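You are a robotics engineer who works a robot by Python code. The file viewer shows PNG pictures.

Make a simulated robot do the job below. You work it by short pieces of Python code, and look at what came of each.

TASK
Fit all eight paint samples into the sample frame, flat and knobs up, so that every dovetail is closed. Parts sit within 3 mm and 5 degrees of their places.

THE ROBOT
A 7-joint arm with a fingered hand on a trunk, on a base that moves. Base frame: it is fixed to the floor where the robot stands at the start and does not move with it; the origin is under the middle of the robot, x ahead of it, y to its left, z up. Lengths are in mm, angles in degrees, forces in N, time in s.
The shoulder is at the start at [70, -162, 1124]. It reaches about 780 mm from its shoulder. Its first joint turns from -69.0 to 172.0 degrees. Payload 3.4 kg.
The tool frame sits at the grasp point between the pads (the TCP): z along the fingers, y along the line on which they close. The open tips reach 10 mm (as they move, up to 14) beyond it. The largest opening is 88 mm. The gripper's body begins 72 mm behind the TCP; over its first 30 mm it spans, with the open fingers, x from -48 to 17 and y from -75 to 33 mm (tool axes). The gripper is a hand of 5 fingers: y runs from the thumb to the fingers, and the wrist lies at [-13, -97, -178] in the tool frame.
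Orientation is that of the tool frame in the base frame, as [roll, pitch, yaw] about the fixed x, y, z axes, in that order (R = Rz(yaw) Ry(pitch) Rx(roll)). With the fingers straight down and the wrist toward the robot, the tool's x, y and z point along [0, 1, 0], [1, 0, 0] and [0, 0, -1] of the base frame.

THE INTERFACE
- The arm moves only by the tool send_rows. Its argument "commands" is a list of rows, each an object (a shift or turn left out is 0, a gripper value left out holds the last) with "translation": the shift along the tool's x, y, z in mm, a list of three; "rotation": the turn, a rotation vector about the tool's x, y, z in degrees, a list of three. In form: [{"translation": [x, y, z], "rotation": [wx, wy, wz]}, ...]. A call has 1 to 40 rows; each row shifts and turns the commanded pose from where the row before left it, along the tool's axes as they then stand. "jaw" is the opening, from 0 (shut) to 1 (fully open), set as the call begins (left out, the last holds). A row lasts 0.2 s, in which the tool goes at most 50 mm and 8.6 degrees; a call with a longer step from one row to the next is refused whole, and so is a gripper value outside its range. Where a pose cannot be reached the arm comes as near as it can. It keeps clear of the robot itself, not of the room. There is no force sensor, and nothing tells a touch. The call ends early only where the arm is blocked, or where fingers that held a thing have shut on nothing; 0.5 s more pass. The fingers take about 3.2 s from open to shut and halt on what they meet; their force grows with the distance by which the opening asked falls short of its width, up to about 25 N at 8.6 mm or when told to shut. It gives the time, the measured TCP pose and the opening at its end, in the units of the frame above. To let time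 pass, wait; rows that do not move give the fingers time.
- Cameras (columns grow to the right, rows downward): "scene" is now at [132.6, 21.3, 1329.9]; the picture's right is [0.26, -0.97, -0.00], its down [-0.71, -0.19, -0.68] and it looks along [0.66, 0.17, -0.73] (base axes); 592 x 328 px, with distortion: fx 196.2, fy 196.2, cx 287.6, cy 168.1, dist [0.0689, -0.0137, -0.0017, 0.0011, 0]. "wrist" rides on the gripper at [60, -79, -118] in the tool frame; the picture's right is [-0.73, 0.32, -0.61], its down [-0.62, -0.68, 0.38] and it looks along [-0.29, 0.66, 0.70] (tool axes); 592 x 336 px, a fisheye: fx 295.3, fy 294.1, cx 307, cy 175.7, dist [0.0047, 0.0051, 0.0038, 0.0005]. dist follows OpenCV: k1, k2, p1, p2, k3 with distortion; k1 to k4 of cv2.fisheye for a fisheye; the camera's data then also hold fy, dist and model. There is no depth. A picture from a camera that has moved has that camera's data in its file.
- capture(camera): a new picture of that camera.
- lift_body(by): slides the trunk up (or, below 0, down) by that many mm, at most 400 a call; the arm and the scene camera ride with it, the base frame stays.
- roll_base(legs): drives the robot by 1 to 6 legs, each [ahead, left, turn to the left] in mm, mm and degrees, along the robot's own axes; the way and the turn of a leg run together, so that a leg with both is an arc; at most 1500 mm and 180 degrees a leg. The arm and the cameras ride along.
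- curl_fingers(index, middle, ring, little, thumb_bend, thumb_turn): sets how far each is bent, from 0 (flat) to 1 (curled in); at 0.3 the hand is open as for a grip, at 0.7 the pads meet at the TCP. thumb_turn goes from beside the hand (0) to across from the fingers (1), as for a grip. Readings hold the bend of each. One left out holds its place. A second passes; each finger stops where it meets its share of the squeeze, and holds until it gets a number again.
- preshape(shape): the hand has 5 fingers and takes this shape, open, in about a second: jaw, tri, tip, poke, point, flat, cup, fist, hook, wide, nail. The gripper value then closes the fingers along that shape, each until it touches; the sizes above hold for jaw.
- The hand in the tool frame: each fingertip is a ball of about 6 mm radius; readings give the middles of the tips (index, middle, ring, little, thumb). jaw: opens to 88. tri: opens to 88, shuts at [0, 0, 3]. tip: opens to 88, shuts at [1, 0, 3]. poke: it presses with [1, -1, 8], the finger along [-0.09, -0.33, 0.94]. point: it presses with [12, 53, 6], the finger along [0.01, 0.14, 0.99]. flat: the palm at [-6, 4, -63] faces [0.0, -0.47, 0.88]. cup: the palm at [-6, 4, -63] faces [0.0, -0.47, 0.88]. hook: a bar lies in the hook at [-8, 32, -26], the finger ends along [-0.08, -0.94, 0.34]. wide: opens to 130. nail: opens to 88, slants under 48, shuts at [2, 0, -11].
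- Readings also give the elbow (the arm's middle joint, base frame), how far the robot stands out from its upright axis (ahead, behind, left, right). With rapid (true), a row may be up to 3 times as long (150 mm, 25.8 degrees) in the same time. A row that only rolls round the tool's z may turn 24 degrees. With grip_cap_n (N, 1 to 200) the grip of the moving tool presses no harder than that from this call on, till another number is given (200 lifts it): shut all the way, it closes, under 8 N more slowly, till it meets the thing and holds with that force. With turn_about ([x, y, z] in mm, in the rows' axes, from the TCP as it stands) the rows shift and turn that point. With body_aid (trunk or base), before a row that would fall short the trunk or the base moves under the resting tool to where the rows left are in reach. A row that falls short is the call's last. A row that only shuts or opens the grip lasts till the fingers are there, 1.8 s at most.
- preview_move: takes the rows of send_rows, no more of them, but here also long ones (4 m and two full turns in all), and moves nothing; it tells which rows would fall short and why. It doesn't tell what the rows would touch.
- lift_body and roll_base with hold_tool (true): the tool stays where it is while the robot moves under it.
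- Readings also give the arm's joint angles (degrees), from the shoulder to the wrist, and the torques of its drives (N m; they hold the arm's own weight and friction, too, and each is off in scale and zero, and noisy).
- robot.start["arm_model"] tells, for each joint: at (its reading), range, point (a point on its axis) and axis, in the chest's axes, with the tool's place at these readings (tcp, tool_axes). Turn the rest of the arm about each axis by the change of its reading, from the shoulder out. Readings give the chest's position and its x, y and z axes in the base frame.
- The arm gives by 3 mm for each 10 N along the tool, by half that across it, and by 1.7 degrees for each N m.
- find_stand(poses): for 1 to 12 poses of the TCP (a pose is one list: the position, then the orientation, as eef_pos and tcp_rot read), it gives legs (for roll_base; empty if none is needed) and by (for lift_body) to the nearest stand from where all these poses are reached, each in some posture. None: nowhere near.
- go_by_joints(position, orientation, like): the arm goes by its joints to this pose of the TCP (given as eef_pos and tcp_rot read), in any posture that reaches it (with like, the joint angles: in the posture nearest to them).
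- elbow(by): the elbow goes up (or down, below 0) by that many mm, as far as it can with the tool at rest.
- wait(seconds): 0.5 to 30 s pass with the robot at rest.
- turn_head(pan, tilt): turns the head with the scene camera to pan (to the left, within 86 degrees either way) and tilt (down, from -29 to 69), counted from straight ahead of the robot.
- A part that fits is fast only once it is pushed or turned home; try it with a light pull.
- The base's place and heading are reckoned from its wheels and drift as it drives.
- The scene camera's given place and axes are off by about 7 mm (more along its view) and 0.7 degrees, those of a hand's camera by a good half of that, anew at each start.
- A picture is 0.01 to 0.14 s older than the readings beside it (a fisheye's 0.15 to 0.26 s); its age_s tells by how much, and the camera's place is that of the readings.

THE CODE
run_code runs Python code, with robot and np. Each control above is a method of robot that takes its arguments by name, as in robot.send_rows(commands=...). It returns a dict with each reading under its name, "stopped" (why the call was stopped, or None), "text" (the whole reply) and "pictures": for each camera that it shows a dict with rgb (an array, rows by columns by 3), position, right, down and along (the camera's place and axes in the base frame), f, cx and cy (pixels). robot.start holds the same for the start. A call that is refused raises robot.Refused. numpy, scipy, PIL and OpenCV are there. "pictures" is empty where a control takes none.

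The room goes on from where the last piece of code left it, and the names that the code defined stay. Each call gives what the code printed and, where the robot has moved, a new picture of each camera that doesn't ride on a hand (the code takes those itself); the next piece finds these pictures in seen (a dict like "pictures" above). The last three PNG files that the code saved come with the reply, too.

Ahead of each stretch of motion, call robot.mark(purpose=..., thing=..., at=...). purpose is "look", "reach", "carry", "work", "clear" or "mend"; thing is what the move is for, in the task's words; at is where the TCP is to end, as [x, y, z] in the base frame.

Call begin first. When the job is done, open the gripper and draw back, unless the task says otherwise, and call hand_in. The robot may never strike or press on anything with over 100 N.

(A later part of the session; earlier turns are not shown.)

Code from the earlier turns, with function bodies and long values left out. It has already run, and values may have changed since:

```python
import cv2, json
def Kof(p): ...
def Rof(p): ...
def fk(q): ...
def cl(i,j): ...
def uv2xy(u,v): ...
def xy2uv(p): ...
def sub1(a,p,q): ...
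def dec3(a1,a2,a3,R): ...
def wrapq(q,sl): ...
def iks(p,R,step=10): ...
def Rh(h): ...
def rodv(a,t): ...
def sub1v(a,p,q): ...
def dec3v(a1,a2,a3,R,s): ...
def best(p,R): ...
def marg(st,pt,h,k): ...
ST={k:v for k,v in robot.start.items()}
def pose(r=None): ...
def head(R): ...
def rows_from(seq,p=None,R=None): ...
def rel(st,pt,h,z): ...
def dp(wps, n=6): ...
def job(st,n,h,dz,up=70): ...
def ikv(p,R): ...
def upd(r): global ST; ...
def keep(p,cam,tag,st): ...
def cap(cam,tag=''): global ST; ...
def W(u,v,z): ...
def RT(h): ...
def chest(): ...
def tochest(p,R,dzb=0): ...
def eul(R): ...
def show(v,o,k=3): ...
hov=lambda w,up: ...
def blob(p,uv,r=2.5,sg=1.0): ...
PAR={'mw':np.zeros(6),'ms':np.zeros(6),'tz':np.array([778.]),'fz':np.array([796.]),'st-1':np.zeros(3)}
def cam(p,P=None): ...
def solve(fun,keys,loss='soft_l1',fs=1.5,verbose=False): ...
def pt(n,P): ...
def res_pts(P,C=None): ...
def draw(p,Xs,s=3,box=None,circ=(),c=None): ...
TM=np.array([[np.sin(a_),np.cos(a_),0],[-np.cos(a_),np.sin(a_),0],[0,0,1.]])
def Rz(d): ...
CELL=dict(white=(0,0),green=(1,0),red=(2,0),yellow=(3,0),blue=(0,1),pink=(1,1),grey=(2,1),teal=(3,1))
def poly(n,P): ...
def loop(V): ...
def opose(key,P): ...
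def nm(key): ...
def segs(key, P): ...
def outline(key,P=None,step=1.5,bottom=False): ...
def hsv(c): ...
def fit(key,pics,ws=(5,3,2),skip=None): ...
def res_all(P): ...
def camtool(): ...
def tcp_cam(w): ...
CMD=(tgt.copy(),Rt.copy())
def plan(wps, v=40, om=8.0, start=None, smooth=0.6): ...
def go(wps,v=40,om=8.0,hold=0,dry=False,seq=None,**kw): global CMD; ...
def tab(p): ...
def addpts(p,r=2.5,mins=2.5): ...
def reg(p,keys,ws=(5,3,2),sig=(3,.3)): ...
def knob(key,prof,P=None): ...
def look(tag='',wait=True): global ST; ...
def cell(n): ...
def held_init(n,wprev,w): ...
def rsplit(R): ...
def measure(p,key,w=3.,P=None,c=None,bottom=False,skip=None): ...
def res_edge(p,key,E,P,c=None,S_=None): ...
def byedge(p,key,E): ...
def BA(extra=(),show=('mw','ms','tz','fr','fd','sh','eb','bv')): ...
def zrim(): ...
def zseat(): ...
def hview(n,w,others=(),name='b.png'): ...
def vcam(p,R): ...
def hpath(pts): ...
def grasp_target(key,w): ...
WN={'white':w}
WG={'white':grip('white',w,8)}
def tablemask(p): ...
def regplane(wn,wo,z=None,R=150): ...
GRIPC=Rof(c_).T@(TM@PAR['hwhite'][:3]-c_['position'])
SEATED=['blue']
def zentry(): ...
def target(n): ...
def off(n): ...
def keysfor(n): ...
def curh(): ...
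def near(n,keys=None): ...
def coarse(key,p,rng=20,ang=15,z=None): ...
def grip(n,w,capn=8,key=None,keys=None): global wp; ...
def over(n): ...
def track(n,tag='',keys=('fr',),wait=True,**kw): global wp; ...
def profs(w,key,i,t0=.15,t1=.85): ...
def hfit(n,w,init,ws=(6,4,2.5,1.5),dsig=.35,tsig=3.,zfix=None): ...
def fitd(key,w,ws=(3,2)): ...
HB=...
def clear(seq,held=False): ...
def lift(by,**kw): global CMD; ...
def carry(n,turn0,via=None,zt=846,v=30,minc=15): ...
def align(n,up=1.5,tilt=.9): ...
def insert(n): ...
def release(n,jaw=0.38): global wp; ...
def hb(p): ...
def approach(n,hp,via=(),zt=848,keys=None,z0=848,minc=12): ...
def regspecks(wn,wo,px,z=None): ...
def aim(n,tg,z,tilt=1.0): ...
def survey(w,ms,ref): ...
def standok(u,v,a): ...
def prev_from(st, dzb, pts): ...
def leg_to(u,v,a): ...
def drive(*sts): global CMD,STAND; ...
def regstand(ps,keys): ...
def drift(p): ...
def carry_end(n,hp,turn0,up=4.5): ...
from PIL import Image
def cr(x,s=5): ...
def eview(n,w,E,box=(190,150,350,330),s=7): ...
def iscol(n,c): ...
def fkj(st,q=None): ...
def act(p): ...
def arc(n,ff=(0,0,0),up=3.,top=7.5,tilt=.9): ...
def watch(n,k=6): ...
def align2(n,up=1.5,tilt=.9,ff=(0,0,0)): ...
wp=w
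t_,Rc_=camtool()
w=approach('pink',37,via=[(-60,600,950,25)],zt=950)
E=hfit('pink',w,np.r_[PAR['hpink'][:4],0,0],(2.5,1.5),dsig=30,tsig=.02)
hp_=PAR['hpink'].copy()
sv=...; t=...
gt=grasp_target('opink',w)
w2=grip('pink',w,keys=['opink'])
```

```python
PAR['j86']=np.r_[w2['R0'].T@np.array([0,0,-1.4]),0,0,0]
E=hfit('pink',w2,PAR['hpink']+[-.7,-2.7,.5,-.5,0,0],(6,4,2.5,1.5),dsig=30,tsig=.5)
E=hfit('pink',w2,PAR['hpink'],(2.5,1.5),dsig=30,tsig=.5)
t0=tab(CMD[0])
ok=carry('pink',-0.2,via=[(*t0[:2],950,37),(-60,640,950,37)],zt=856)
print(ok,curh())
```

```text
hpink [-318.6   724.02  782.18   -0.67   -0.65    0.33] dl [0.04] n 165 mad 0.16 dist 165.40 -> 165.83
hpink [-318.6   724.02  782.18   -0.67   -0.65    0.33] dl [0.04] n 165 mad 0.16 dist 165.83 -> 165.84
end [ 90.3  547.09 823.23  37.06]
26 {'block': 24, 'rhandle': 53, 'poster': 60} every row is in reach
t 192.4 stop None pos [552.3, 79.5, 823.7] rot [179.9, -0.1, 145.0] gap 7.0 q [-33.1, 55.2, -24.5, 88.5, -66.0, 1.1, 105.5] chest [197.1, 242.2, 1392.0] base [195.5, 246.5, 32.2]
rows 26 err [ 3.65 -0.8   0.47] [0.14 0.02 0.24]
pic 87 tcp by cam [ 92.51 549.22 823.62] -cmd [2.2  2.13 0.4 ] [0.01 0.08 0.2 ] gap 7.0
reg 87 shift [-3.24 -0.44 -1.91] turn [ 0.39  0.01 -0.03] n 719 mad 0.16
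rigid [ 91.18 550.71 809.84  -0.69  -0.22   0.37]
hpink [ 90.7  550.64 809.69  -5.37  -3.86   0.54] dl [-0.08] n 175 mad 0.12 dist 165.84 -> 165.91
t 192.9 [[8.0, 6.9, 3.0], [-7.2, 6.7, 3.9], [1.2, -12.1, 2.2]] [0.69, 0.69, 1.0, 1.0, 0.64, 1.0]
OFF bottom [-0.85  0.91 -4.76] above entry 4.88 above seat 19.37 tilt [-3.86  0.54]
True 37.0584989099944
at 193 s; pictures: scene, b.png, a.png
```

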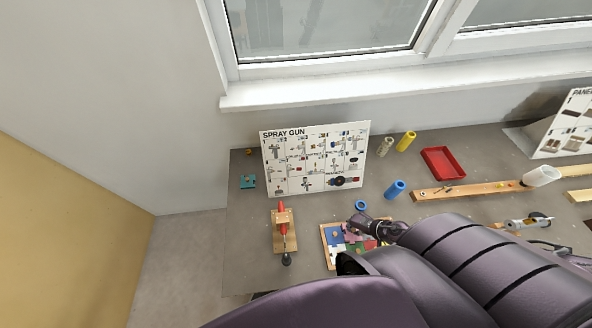

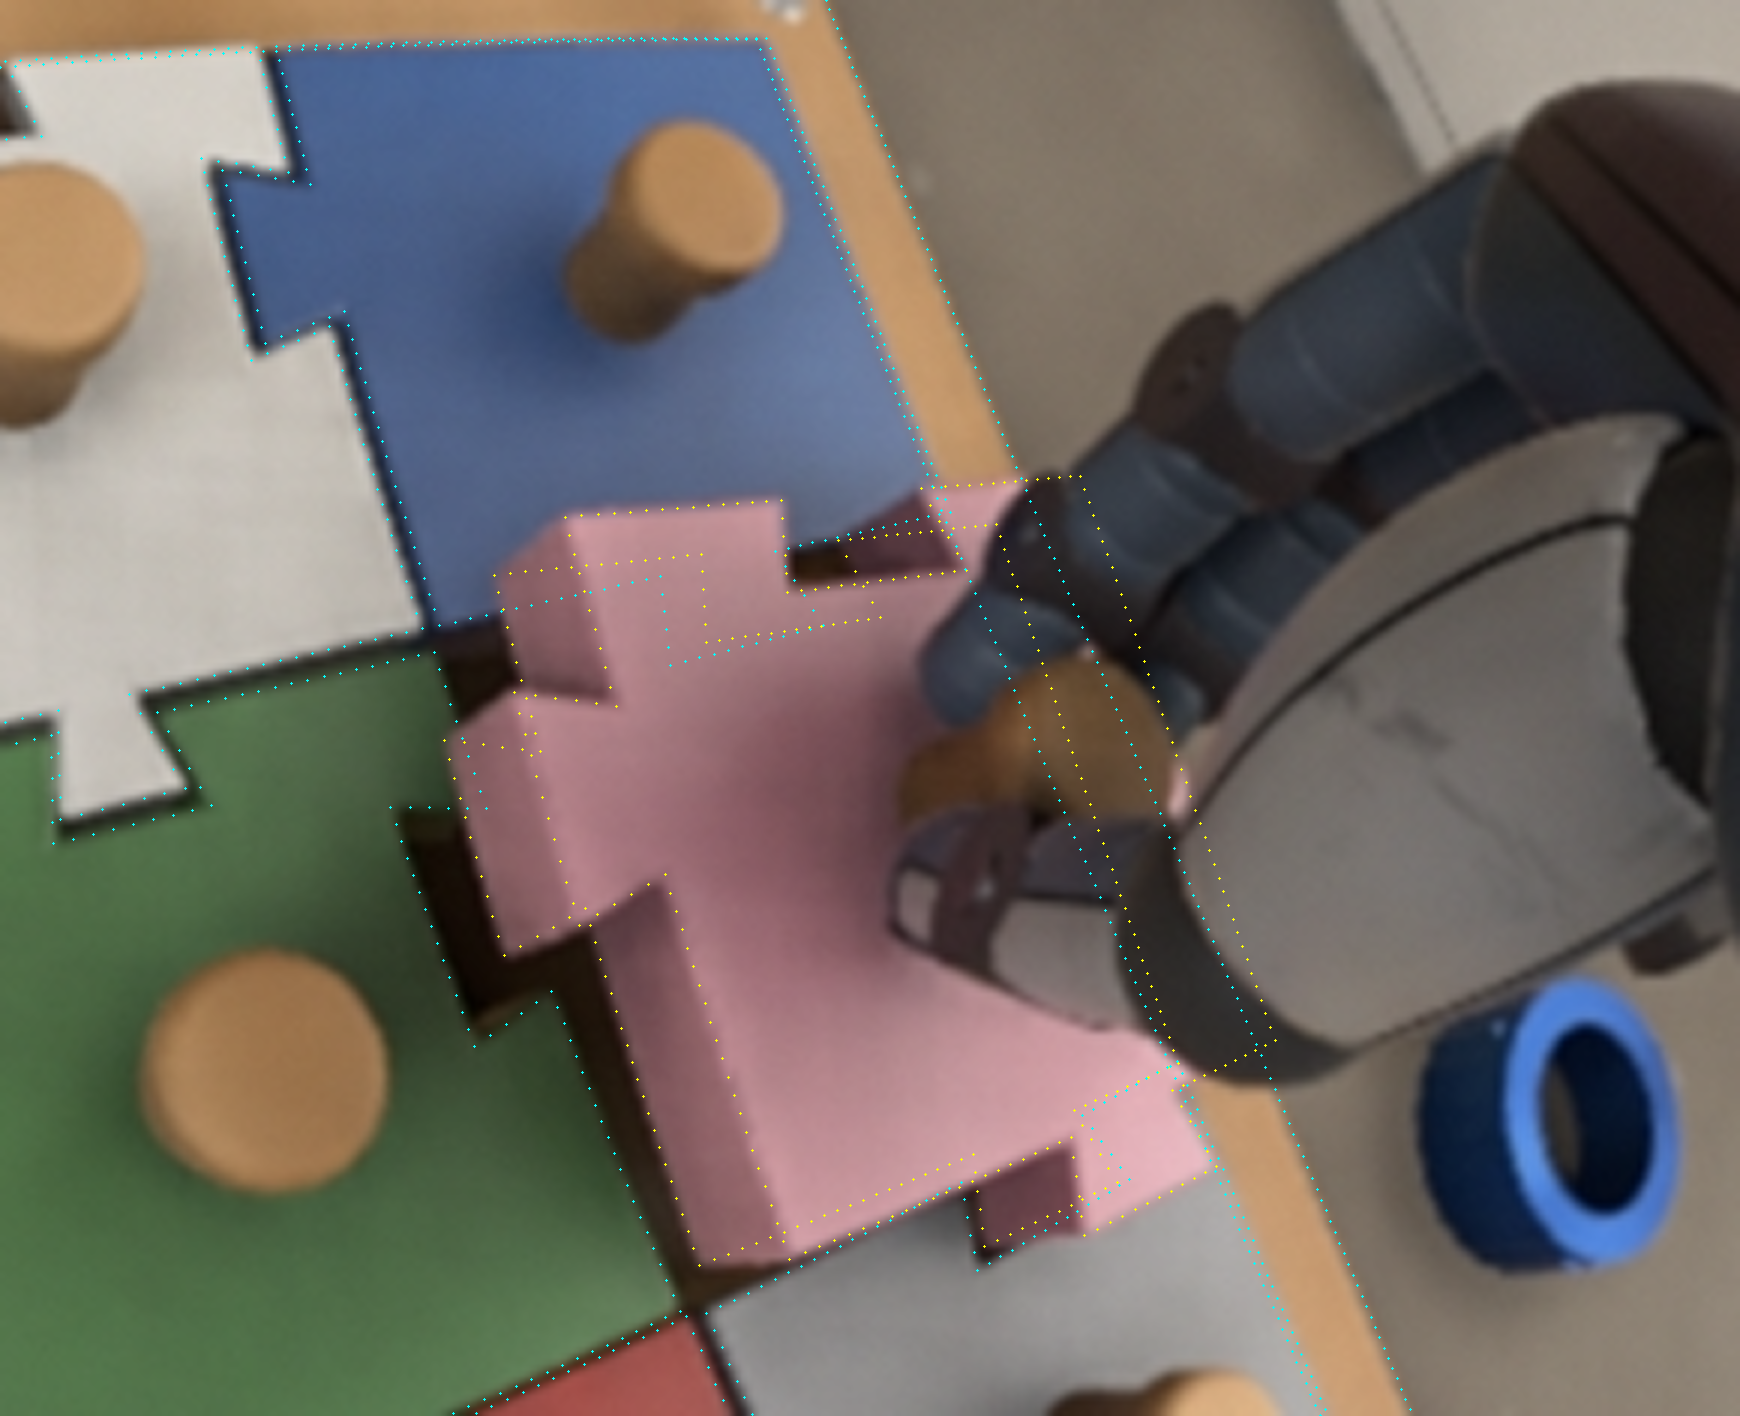

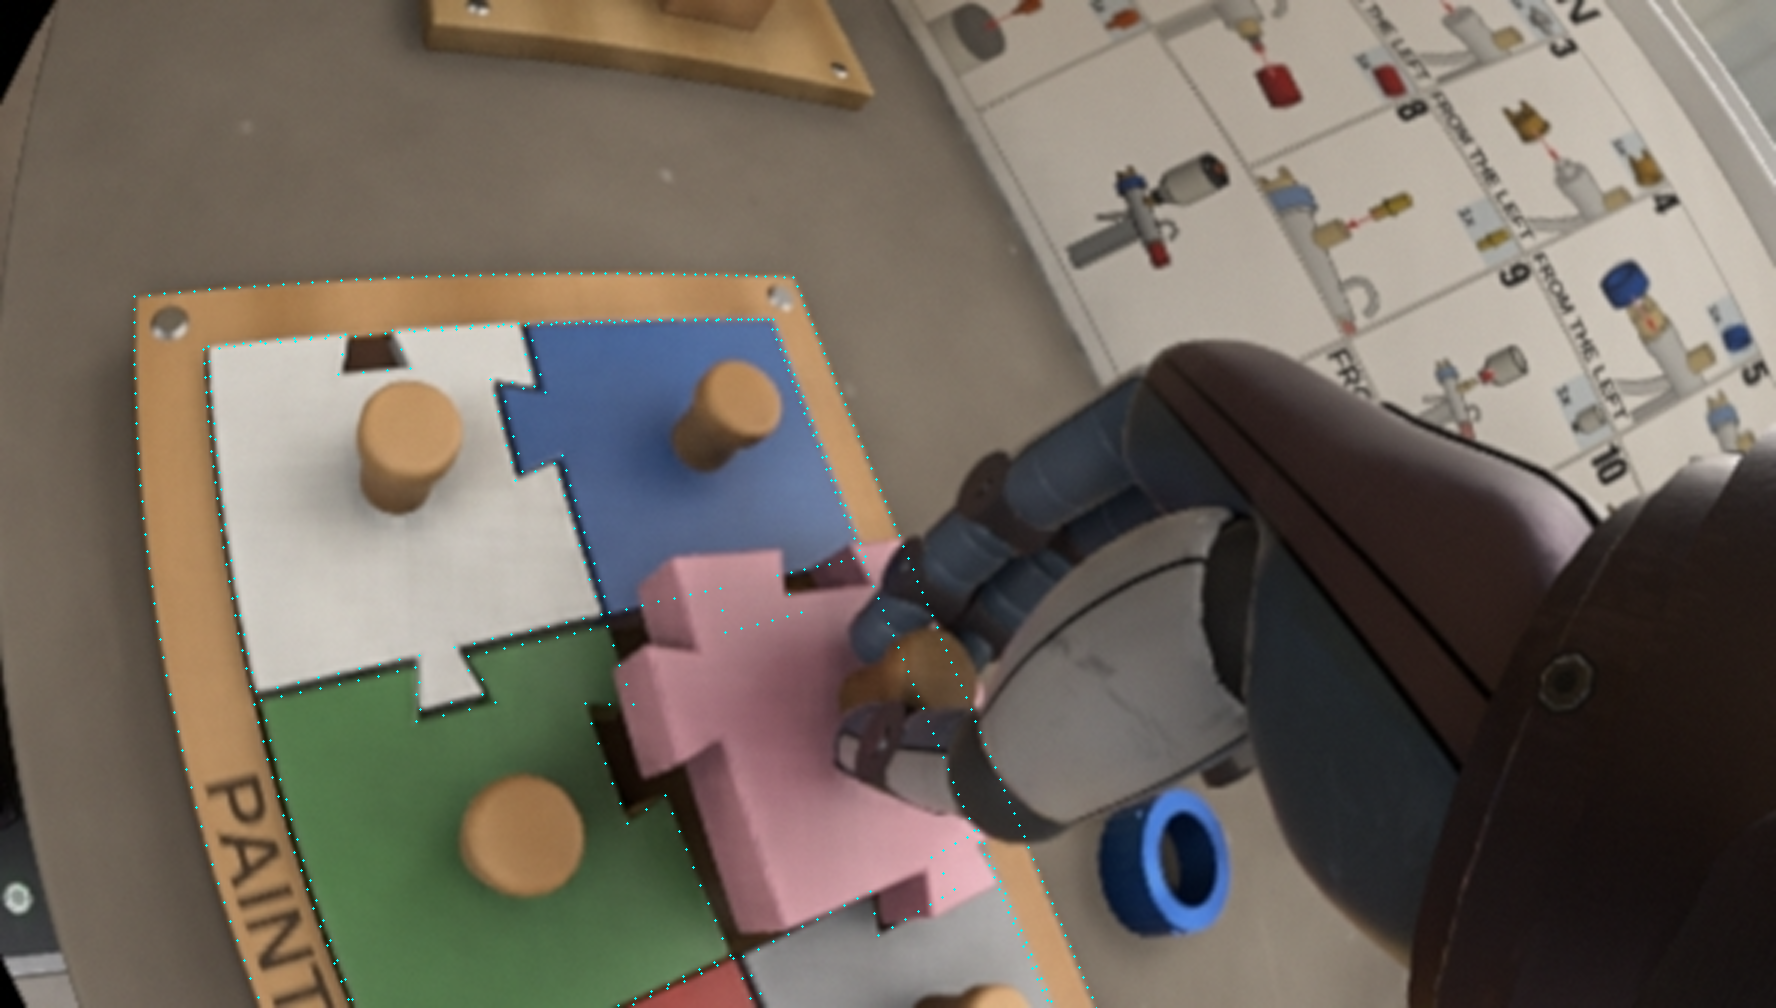

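```python
watch('pink',2)
old={m:PAR['s'+m].copy() for m in SEATED}
for m in ['green','blue','grey','white']:
    fitd('s'+m,wp,(2.5,1.5))
def pol(n,p):
    V=np.array(poly(n,PAR)); return V@Rz(p[2])[:2,:2].T+p[:2]
def sdist(P,Q):
    # signed distance of points P to polygon Q (positive outside)
    A=Q;B=np.roll(Q,-1,0);D=B-A; t=np.clip(((P[:,None]-A)*D).sum(2)/(D*D).sum(1),0,1); d=np.linalg.norm(P[:,None]-A-t[...,None]*D,axis=2).min(1)
    ins=np.array([cv2.pointPolygonTest((Q-Q[0]).astype(np.float32),tuple(map(float,x-Q[0])),False)>0 for x in P]); return np.where(ins,-d,d)
def gaps(n,p):
    P=pol(n,p); o={}
    for m in SEATED:
        if m!=n and abs(CELL[m][0]-CELL[n][0])+abs(CELL[m][1]-CELL[n][1])==1:
            Q=pol(m,PAR['s'+m]); o[m]=min(sdist(P,Q).min(),sdist(Q,P).min())
    L=(P-PAR['fr'][:2])@Rz(PAR['fr'][2])[:2,:2]; o['fr']=(PAR['fd'][:2]-np.abs(L)).min(); return o
from scipy.optimize import minimize
def bestpose(n):
    r=minimize(lambda p:np.log(np.sum(np.exp(-np.array(list(gaps(n,cell(n)+p).values()))*12))),np.array([.1,.1,.1]),method='Nelder-Mead',options=dict(xatol=.01,fatol=1e-3,initial_simplex=np.r_[[[0,0,0]],np.eye(3)*.4]))
    print(n,'best off cell',r.x,gaps(n,cell(n)+r.x)); return cell(n)+r.x
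bp=bestpose('pink'); print(target('pink')-cell('pink'),gaps('pink',target('pink')))
```

```text
193.4 [-0.75  1.21 -4.02] 809.65 [-3.41  0.93] [[8.0, 6.9, 3.0], [-7.2, 6.7, 3.9], [0.1, -12.1, 1.8]] 6.1
193.9 [-0.8   1.2  -4.04] 809.5 [-3.36  0.94] [[8.0, 6.9, 3.0], [-7.2, 6.7, 3.9], [0.1, -12.1, 1.8]] 6.1
sgreen [ 91.1  482.49  -1.02] off cell [ 0.49 -0.25 -0.54] sd [0.02 0.02 0.05] dl [-0.03] n 150
sblue [ 25.41 549.63  -0.79] off cell [ 0.16  0.41 -0.3 ] sd [0.05 0.05 0.09] dl [-0.03] n 117
sgrey [158.04 548.36  -0.76] off cell [ 0.96  0.26 -0.27] sd [0.1  0.09 0.18] dl [-0.04] n 50
swhite [ 24.4  483.17  -0.44] off cell [-0.3  -0.14  0.05] sd [0.02 0.02 0.05] dl [-0.04] n 201
pink best off cell [0.76 0.21 0.  ] {'blue': np.float64(1.0065790707948157), 'grey': np.float64(0.9182446627369295), 'green': np.float64(1.0402587253930766), 'fr': np.float64(0.9334385864038097)}
[ 0.27  0.07 -0.11] {'blue': np.float64(1.0462635096120336), 'grey': np.float64(0.5871229172116998), 'green': np.float64(0.5421132590744981), 'fr': np.float64(1.0160881952423466)}
at 194 s; pictures: scene
```

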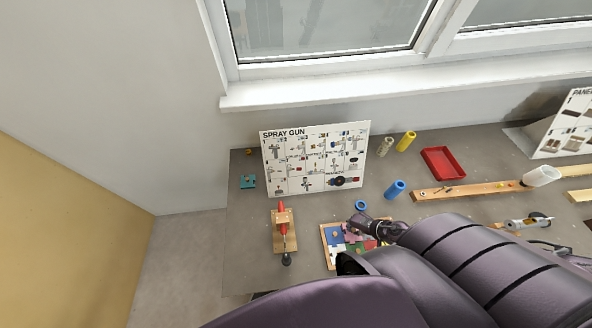

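```python
_target=target; TG={'pink':bp-[.08,0,0]}
def target(n): return TG[n] if n in TG else _target(n)
off('pink')
e=align2('pink',2.6,.95)
```

```text
OFF bottom [-1.22  1.08 -4.16] above entry 4.69 above seat 19.18 tilt [-3.36  0.94]
t 195.4 stop None pos [551.0, 79.4, 821.1] rot [178.1, 2.7, 149.3] gap 6.1 q [-37.2, 46.1, -11.3, 86.4, -73.5, 10.8, 98.3] chest [196.9, 241.1, 1394.9] base [195.5, 246.5, 32.2]
rows 5 err [4.58 0.97 0.2 ] [-0.13  0.    0.42]
pic 90 tcp by cam [ 91.62 547.82 820.03] -cmd [ 0.2   3.42 -0.87] [-0.11  0.01  0.28] gap 6.1
reg 90 shift [-1.83 -0.69 -1.41] turn [0.35 0.03 0.04] n 688 mad 0.18
rigid [ 91.39 549.74 806.41  -0.35  -0.32  -0.06]
hpink [ 91.38 549.76 806.35  -0.23  -0.35   0.07] dl [-0.02] n 169 mad 0.13 dist 166.09 -> 166.14
t 195.9 [[8.0, 6.9, 3.0], [-7.2, 6.7, 3.9], [0.1, -12.1, 1.8]] [0.7, 0.69, 1.0, 1.0, 0.65, 1.0]
OFF bottom [-0.49  0.8   0.25] above entry 1.54 above seat 16.04 tilt [-0.35  0.07]
at 196 s; pictures: scene, b.png
```

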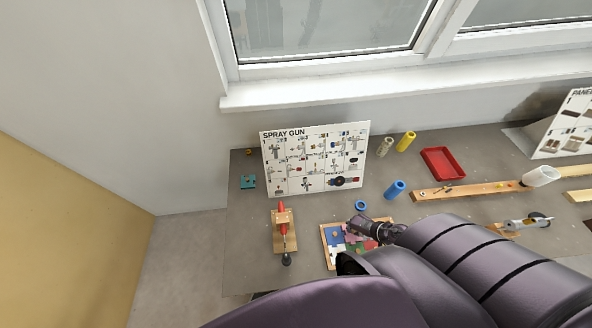

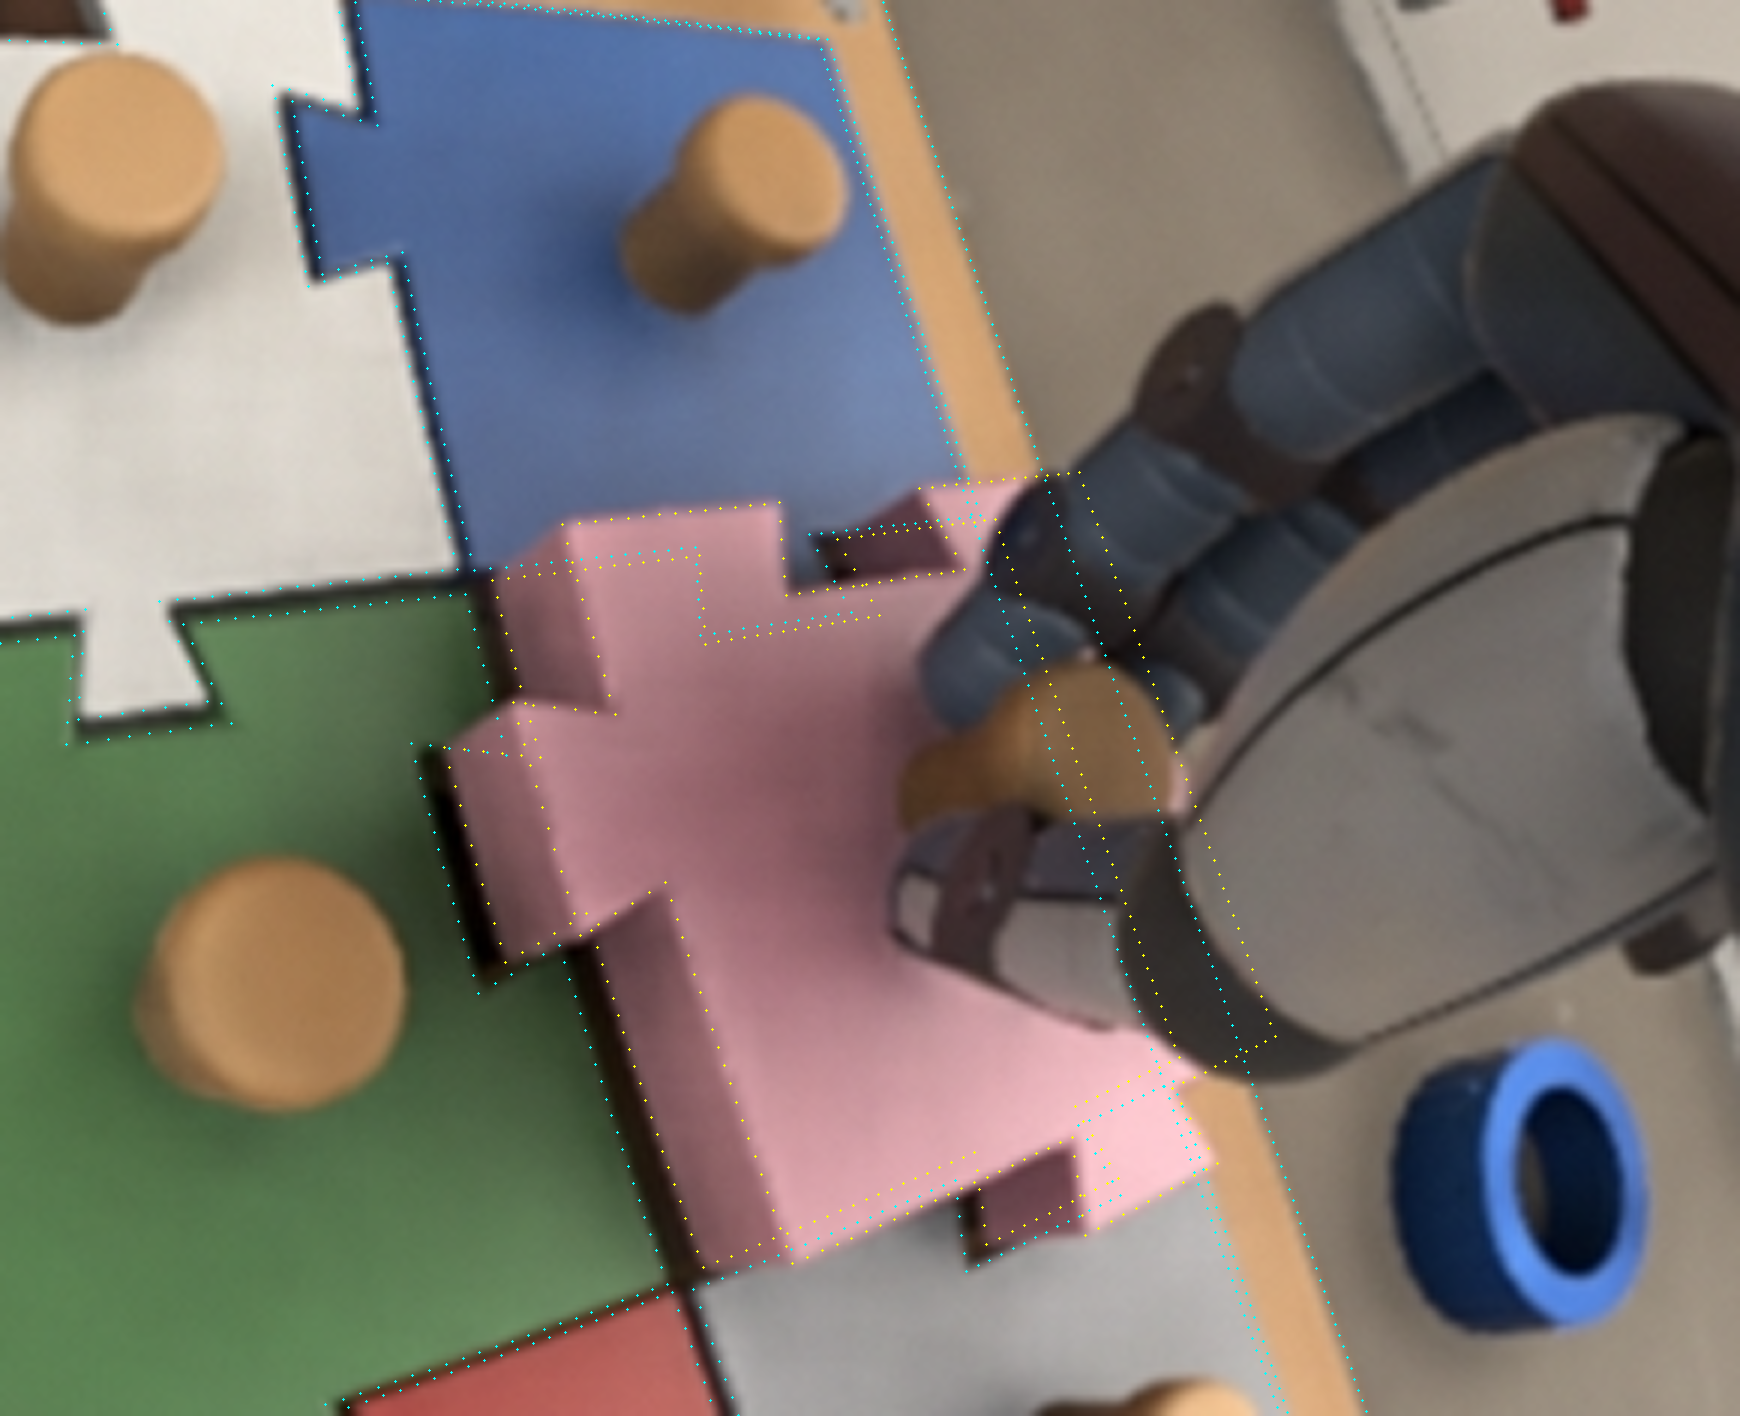

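```python
def rigid(n,tag):
    global wp
    w_=wp; w=look(tag); reg(w,keysfor(n),(5,3,1.5),(1,.13)); i0=np.array(held_init(n,w_,w)); print('rigid',i0)
    hfit(n,w,i0,(4,3,3),dsig=.4); f=PAR['h'+n].copy(); PAR['h'+n]=i0; off(n); wp=w; hview(n,w,keysfor(n)[1:]); print('gap',ST['finger_gap']); return f-i0
def insert2(n):
    z=PAR['h'+n][2]
    seq=[aim(n,target(n),z-.3,0)]; seq+=plan([aim(n,target(n),zentry()-6,0)],v=2.5,om=1,start=seq[0])
    go(None,seq=seq); d=rigid(n,n+' entering'); print('in-hand change',d)
    if np.abs(d[3:]).max()>2.2 or np.abs(d[:3]).max()>1.2 or PAR['h'+n][2]>zentry()-4: print('CHECK'); return False
    go([aim(n,(target(n)+PAR['h'+n][[0,1,3]]*.3)/1.3,zseat()-.5,0)],v=3,om=1)
    print('in-hand change',rigid(n,n+' down')); return True
ok=insert2('pink'); print(ok)
```

```text
t 197.4 stop None pos [548.9, 77.9, 814.8] rot [177.9, 2.7, 148.6] gap 6.1 q [-36.6, 44.0, -10.0, 84.6, -72.8, 12.3, 95.9] chest [196.7, 241.2, 1394.9] base [195.5, 246.5, 32.2]
rows 5 err [3.1  0.16 1.44] [ 0.04 -0.1  -0.02]
pic 91 tcp by cam [ 92.03 546.29 814.74] -cmd [0.15 2.69 1.38] [0.06 0.04 0.11] gap 6.1
reg 91 shift [-1.68  0.13 -2.17] turn [ 0.19  0.06 -0.05] n 710 mad 0.21
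rigid [ 92.03 548.73 800.01  -0.74  -0.35   0.15]
hpink [ 92.11 548.82 800.06  -0.05  -0.54   0.04] dl [-0.03] n 131 mad 0.13 dist 166.14 -> 166.16
OFF bottom [ 0.14 -0.23 -0.26] above entry -4.80 above seat 9.69 tilt [-0.35  0.15]
gap 6.1
in-hand change [ 0.08  0.09  0.05  0.7  -0.2  -0.11]
t 199.1 stop None pos [549.1, 78.6, 803.4] rot [177.9, 2.7, 148.7] gap 6.4 q [-35.0, 41.5, -9.1, 81.7, -72.2, 14.3, 92.7] chest [196.5, 241.2, 1394.9] base [195.5, 246.5, 32.2]
rows 5 err [3.13 0.72 0.23] [ 0.04 -0.1  -0.12]
pic 92 tcp by cam [ 90.72 547.09 804.78] -cmd [-1.08  3.29  1.61] [-0.03  0.06 -0.13] gap 6.5
reg 92 shift [-0.79 -0.67 -2.25] turn [ 0.28  0.13 -0.01] n 767 mad 0.20
rigid [ 91.35 548.91 790.15  -0.75  -0.34   0.24]
hpink [ 91.29 549.4  790.63  -0.53   0.1   -0.43] dl [-0.02] n 130 mad 0.08 dist 166.14 -> 166.10
OFF bottom [-0.56 -0.05 -0.26] above entry -14.66 above seat -0.17 tilt [-0.34  0.24]
gap 6.5
in-hand change [-0.06  0.49  0.48  0.22  0.44 -0.67]
True
at 200 s; pictures: scene, b.png
```

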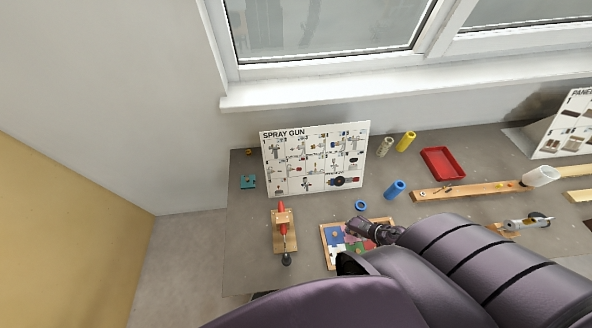

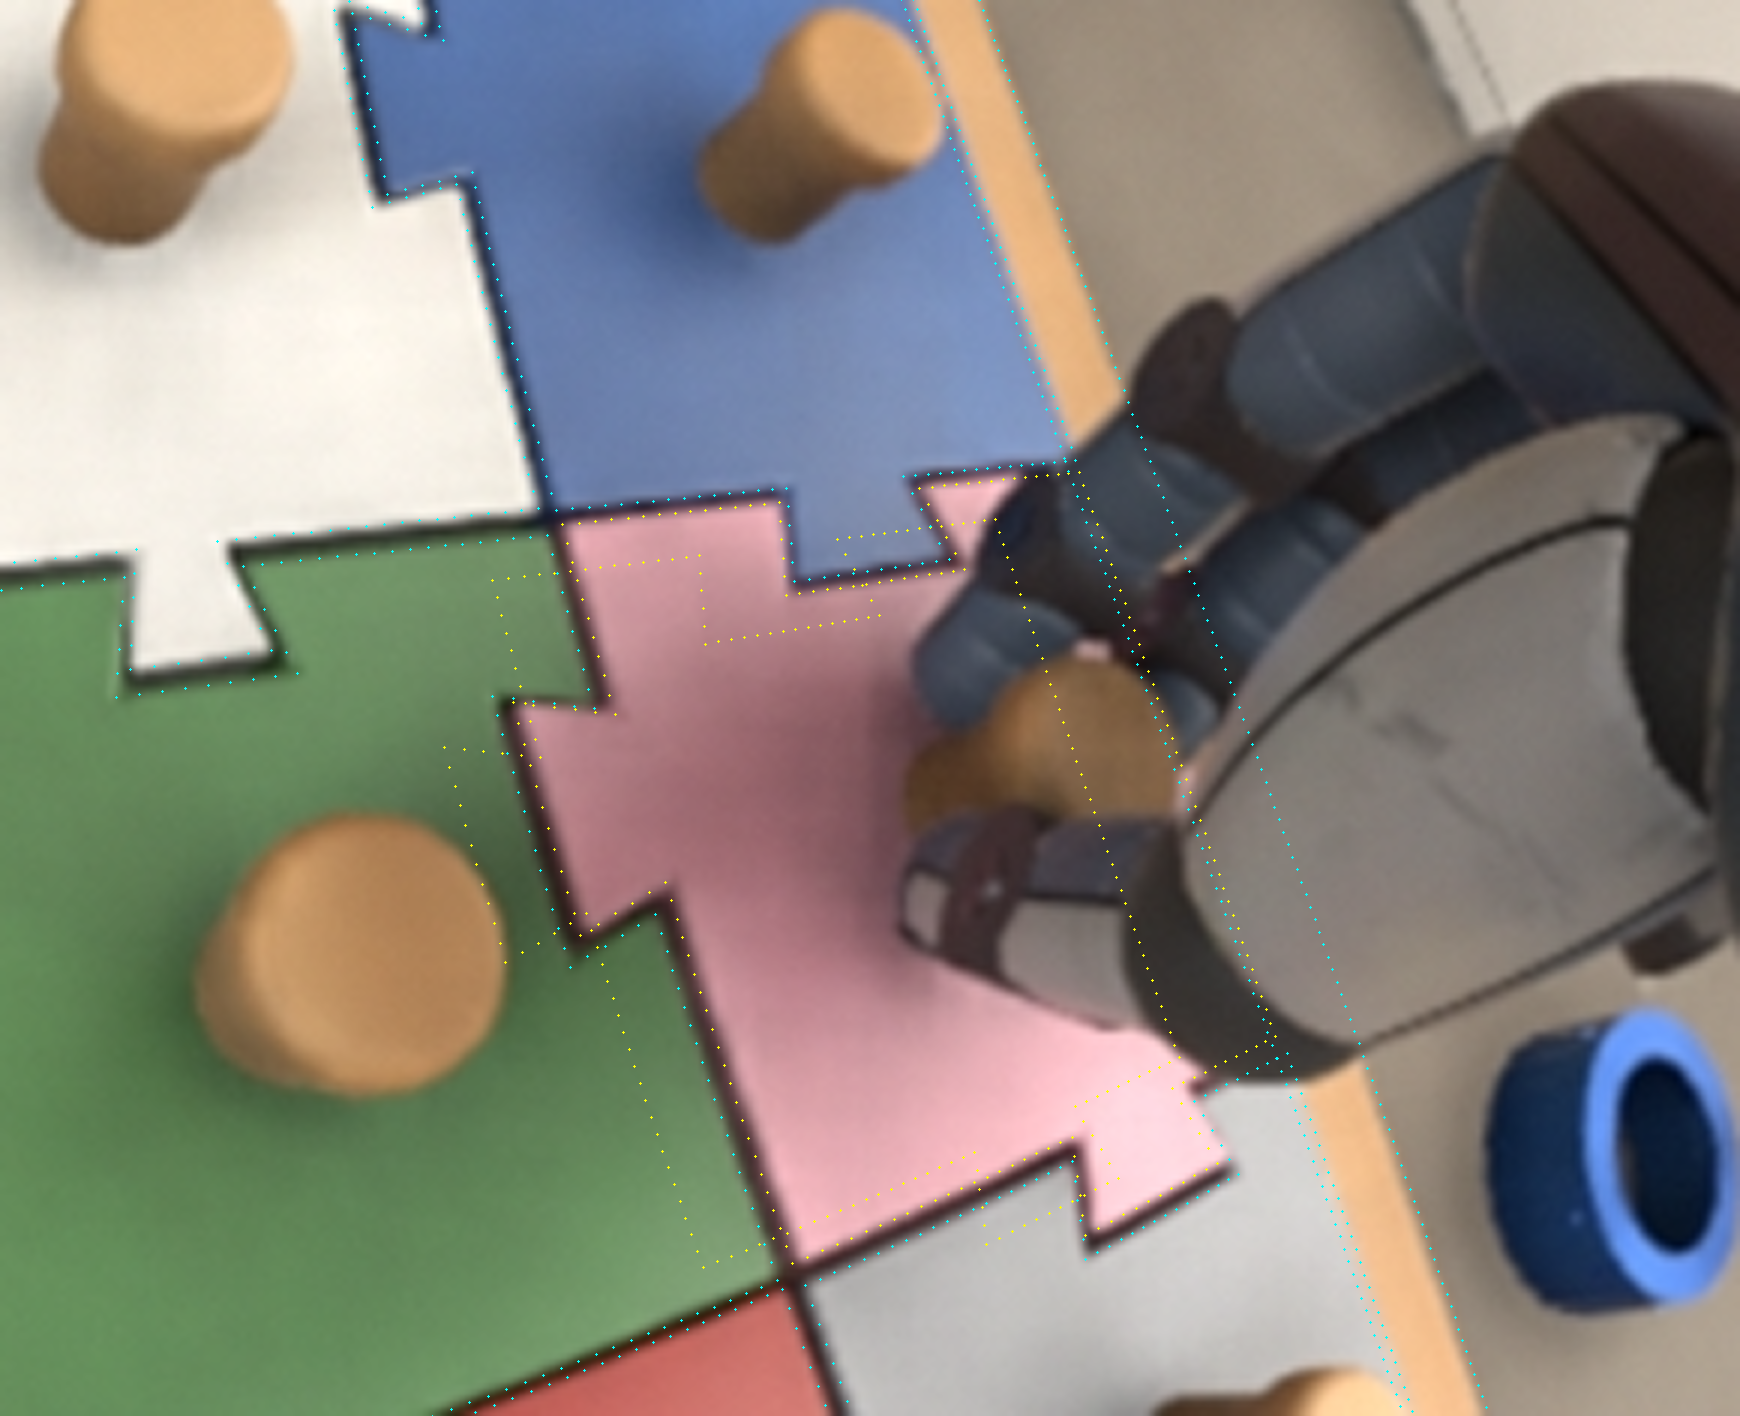

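```python
w=release('pink'); print(PAR['spink']-cell('pink'))
print(HB, ST['trunk travel left (down, up)'], ST['stands out'])
```

```text
t 201.2 stop None pos [549.4, 78.2, 803.0] rot [177.8, 2.6, 149.2] gap 34.3 q [-34.9, 41.2, -8.6, 81.3, -71.8, 15.3, 91.6] chest [196.5, 241.2, 1394.9] base [195.5, 246.5, 32.2]
pic 93 tcp by cam [ 92.28 546.34 803.02] -cmd [ 0.48  2.55 -0.15] [-0.02  0.12  0.37] gap 34.2
reg 93 shift [-1.76  0.27 -0.92] turn [ 0.27  0.15 -0.01] n 759 mad 0.22
spink [ 91.39 549.19  -0.62] off cell [ 0.22  0.53 -0.13] sd [0.03 0.03 0.06] dl [-0.08] n 136
hpink [ 91.45 549.   790.25  -0.51  -0.68   0.61] dl [-0.12] n 136 mad 0.13 dist 165.76 -> 165.69
seat 790.3179293818554
[ 0.22  0.53 -0.13]
[((7, 24, 2), 7), ((-7, 24, 3), 7), ((0, -25, 3), 8), ((8, 34, -20), 9), ((-8, 34, -20), 9), ((8, 34, -45), 10), ((-8, 34, -45), 10), ((-24, 22, -30), 10), ((-38, 16, -38), 10), ((-22, 0, -25), 9), ((-34, 0, -35), 9), ((5, 18, -72), 14), ((-15, 18, -72), 14), ((-35, 14, -75), 14), ((0, -36, -15), 10), ((0, -42, -40), 13), ((-2, -45, -65), 17), ((0, -15, -95), 20), ((-28, -15, -95), 20), ((-5, -45, -105), 26), ((-22, -45, -105), 26), ((-13, -65, -135), 36), ((-13, -97, -178), 48), ((25, -75, -135), 12), ((62, -85, -124), 18), ((60, -94, -140), 10)] [-880.0, 60.0] [263.0, 261.0, 261.0, 443.0]
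at 202 s; pictures: scene, b.png
```

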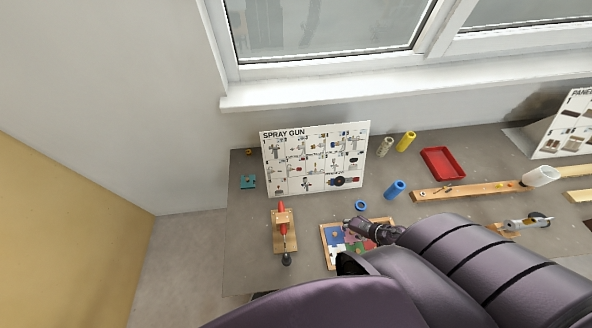

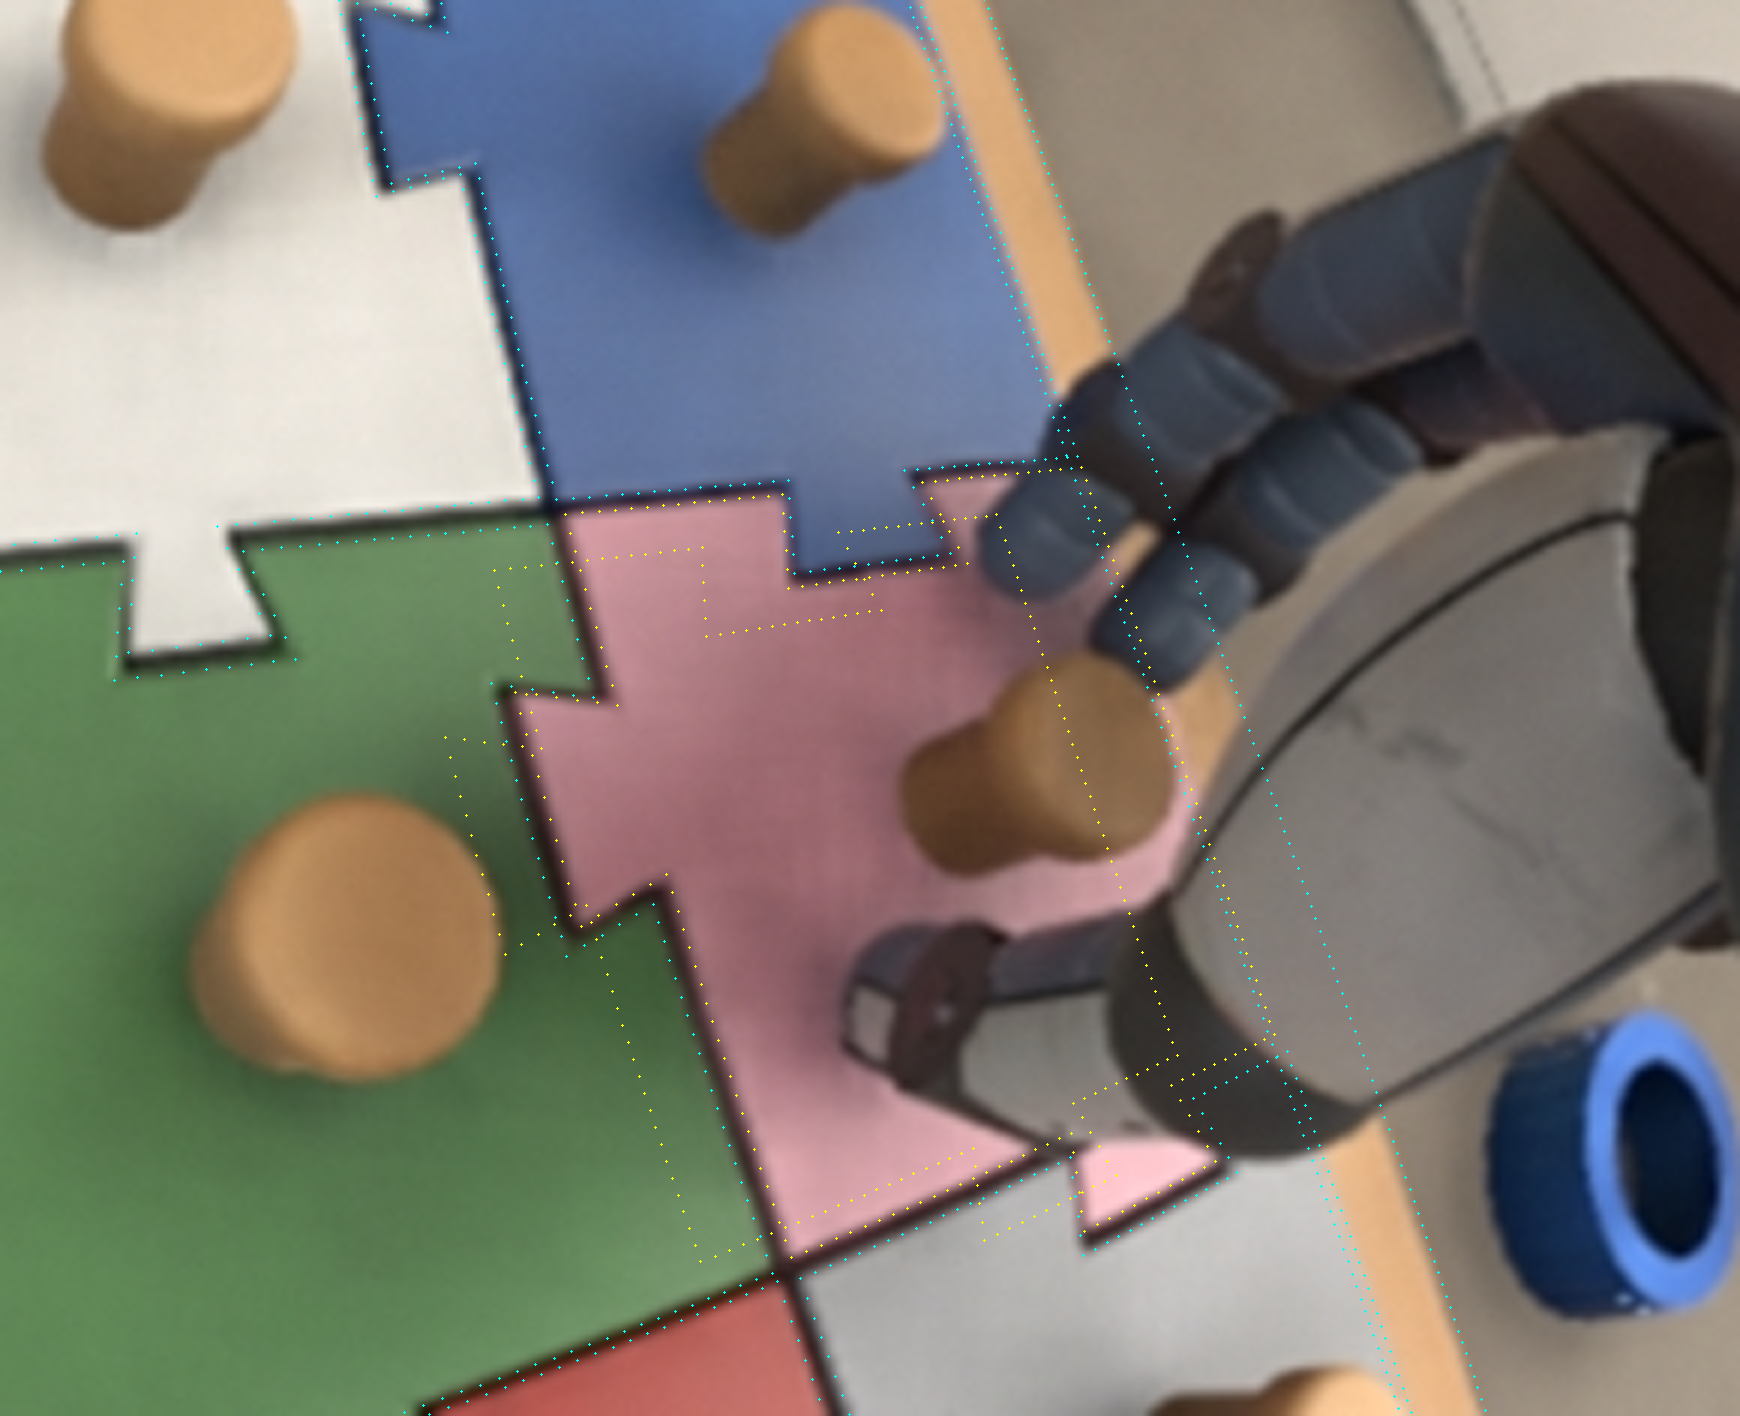

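```python
L1=(-175,261,14.5); tl=PAR['oteal'][:2]; ct=cell('teal')[:2]
print('pick margins')
for dz in(0,-100,-150,-190,-230):
    print(dz,[(h,int(dp([rel(L1,tl,h,830-dz),rel(L1,tl,h,795-dz)])[0])) for h in(-60,-50,-40,-30,-20,-10,0)])
print('place margins from L1')
for dz in(55,0,-100,-190):
    print(dz,[(h,int(dp([rel(L1,ct,h,850-dz),rel(L1,ct,h,803-dz)])[0])) for h in(90,100,110,120,130,140,150)])
```

```text
pick margins
0 [(-60, -99), (-50, -99), (-40, -99), (-30, -99), (-20, -99), (-10, -99), (0, -99)]
-100 [(-60, -99), (-50, -99), (-40, -99), (-30, -99), (-20, -99), (-10, -99), (0, -99)]
-150 [(-60, -99), (-50, -99), (-40, -99), (-30, -99), (-20, -99), (-10, -99), (0, -99)]
-190 [(-60, -99), (-50, -99), (-40, -99), (-30, -99), (-20, -99), (-10, -99), (0, -99)]
-230 [(-60, -99), (-50, -99), (-40, -99), (-30, -99), (-20, -99), (-10, -99), (0, -99)]
place margins from L1
55 [(90, -99), (100, -99), (110, -99), (120, -99), (130, -99), (140, -99), (150, -99)]
0 [(90, -99), (100, -99), (110, -99), (120, -99), (130, -99), (140, -99), (150, -99)]
-100 [(90, -99), (100, -99), (110, -99), (120, -99), (130, -99), (140, -99), (150, -99)]
-190 [(90, -99), (100, -99), (110, -99), (120, -99), (130, -99), (140, -99), (150, -99)]
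at 202 s; pictures: none, as the robot has not moved
```

```python
CZ=1394
def R_(st,pt,h,z,dz): return rel(st,pt,h,z-dz-CZ)
print('pick margins')
for dz in(0,-100,-150,-190,-230):
    print(dz,[(h,int(dp([R_(L1,tl,h,830,dz),R_(L1,tl,h,795,dz)])[0])) for h in(-60,-50,-40,-30,-20,-10,0)])
print('place margins from L1')
for dz in(55,0,-100,-190):
    print(dz,[(h,int(dp([R_(L1,ct,h,850,dz),R_(L1,ct,h,803,dz)])[0])) for h in(90,100,110,120,130,140,150)])
for h in(-50,-40,-30,-20): print(h,clear([(W(*tl,z),RT(h)) for z in range(795,1000,10)],True))
```

```text
pick margins
0 [(-60, -99), (-50, -99), (-40, -99), (-30, -99), (-20, -99), (-10, -99), (0, -99)]
-100 [(-60, -99), (-50, -99), (-40, -99), (-30, -99), (-20, 6), (-10, 16), (0, 22)]
-150 [(-60, -99), (-50, -99), (-40, 7), (-30, 14), (-20, 17), (-10, 20), (0, 24)]
-190 [(-60, -99), (-50, 7), (-40, 10), (-30, 13), (-20, 16), (-10, 19), (0, 23)]
-230 [(-60, 3), (-50, 6), (-40, 8), (-30, 11), (-20, 14), (-10, 17), (0, 20)]
place margins from L1
55 [(90, -99), (100, -99), (110, -99), (120, -99), (130, -99), (140, -99), (150, -99)]
0 [(90, -99), (100, -99), (110, -99), (120, -99), (130, -99), (140, -99), (150, -99)]
-100 [(90, 15), (100, 16), (110, 19), (120, 16), (130, 14), (140, 12), (150, 10)]
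-190 [(90, 5), (100, 5), (110, 7), (120, 7), (130, 8), (140, 10), (150, 13)]
-50 {'poster': 37}
-40 {'poster': 35}
-30 {'poster': 34}
-20 {'poster': 33}
at 202 s; pictures: none, as the robot has not moved
```

```python
def unrel(st,e,dz):
    a=np.radians(st[2]); return np.array([st[0]-e[0]*np.sin(a)-e[1]*np.cos(a),st[1]+e[0]*np.cos(a)-e[1]*np.sin(a),e[2]+CZ+dz])
for dz in(-120,-150,-190):
  for h in(-40,-30):
    hp=h+181.5
    path=[(*tl,795,h),(*tl,850,h),(-300,700,950,h+30),(-60,600,960,h+100),(*ct,860,hp),(*ct,803,hp)]
    v,o=dp([R_(L1,p[:2],p[3],p[2],dz) for p in path])
    print(dz,h,v)
    if o is not None and v>-50: print(o[0,:7].round(0),o[-1,:7].round(0),unrel(L1,o[0,7:],dz).round(0),unrel(L1,o[-1,7:],dz).round(0))
    print(prev_from(L1,dz,[(91,548,860,40,L1,0),(-60,620,1000,10,L1,dz),(-300,720,950,h),(*tl,850,h)]+path))
```

```text
-120 -40 -99
('would fall short: row 2, 3, 5 (row 2: joint 4 at its end (1 is at the shoulder); short by 93.0 mm and 9.0 degrees; another posture of the arm reaches the last pose; with body_aid the robot looks for a place from which the rows are in reach)', [0, 1, 2, 3, 4, 5, 6, 7, 8, 9])
-120 -30 -99.0
('would fall short: row 2, 3 (row 2: joint 4 at its end (1 is at the shoulder); short by 93.0 mm and 9.0 degrees; another posture of the arm reaches the last pose; with body_aid the robot looks for a place from which the rows are in reach)', [0, 1, 2, 3, 4, 5, 6, 7, 8, 9])
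-150 -40 -99
('would fall short: row 2, 3, 4, 8, 9 (row 2: joint 4 at its end (1 is at the shoulder); short by 122.0 mm and 11.0 degrees; another posture of the arm reaches the last pose; with body_aid the robot looks for a place from which the rows are in reach)', [0, 1, 2, 3, 4, 5, 6, 7, 8, 9])
-150 -30 -99
('would fall short: row 2, 3, 4 (row 2: joint 4 at its end (1 is at the shoulder); short by 122.0 mm and 11.0 degrees; another posture of the arm reaches the last pose; with body_aid the robot looks for a place from which the rows are in reach)', [0, 1, 2, 3, 4, 5, 6, 7, 8, 9])
-190 -40 -99
('would fall short: row 2, 3, 4, 8, 9 (row 2: joint 4 at its end (1 is at the shoulder); short by 160.0 mm and 13.0 degrees; another posture of the arm reaches the last pose; with body_aid the robot looks for a place from which the rows are in reach)', [0, 1, 2, 3, 4, 5, 6, 7, 8, 9])
-190 -30 -99
('would fall short: row 2, 3, 4, 8, 9 (row 2: joint 4 at its end (1 is at the shoulder); short by 160.0 mm and 13.0 degrees; another posture of the arm reaches the last pose; with body_aid the robot looks for a place from which the rows are in reach)', [0, 1, 2, 3, 4, 5, 6, 7, 8, 9])
at 202 s; pictures: scene
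```

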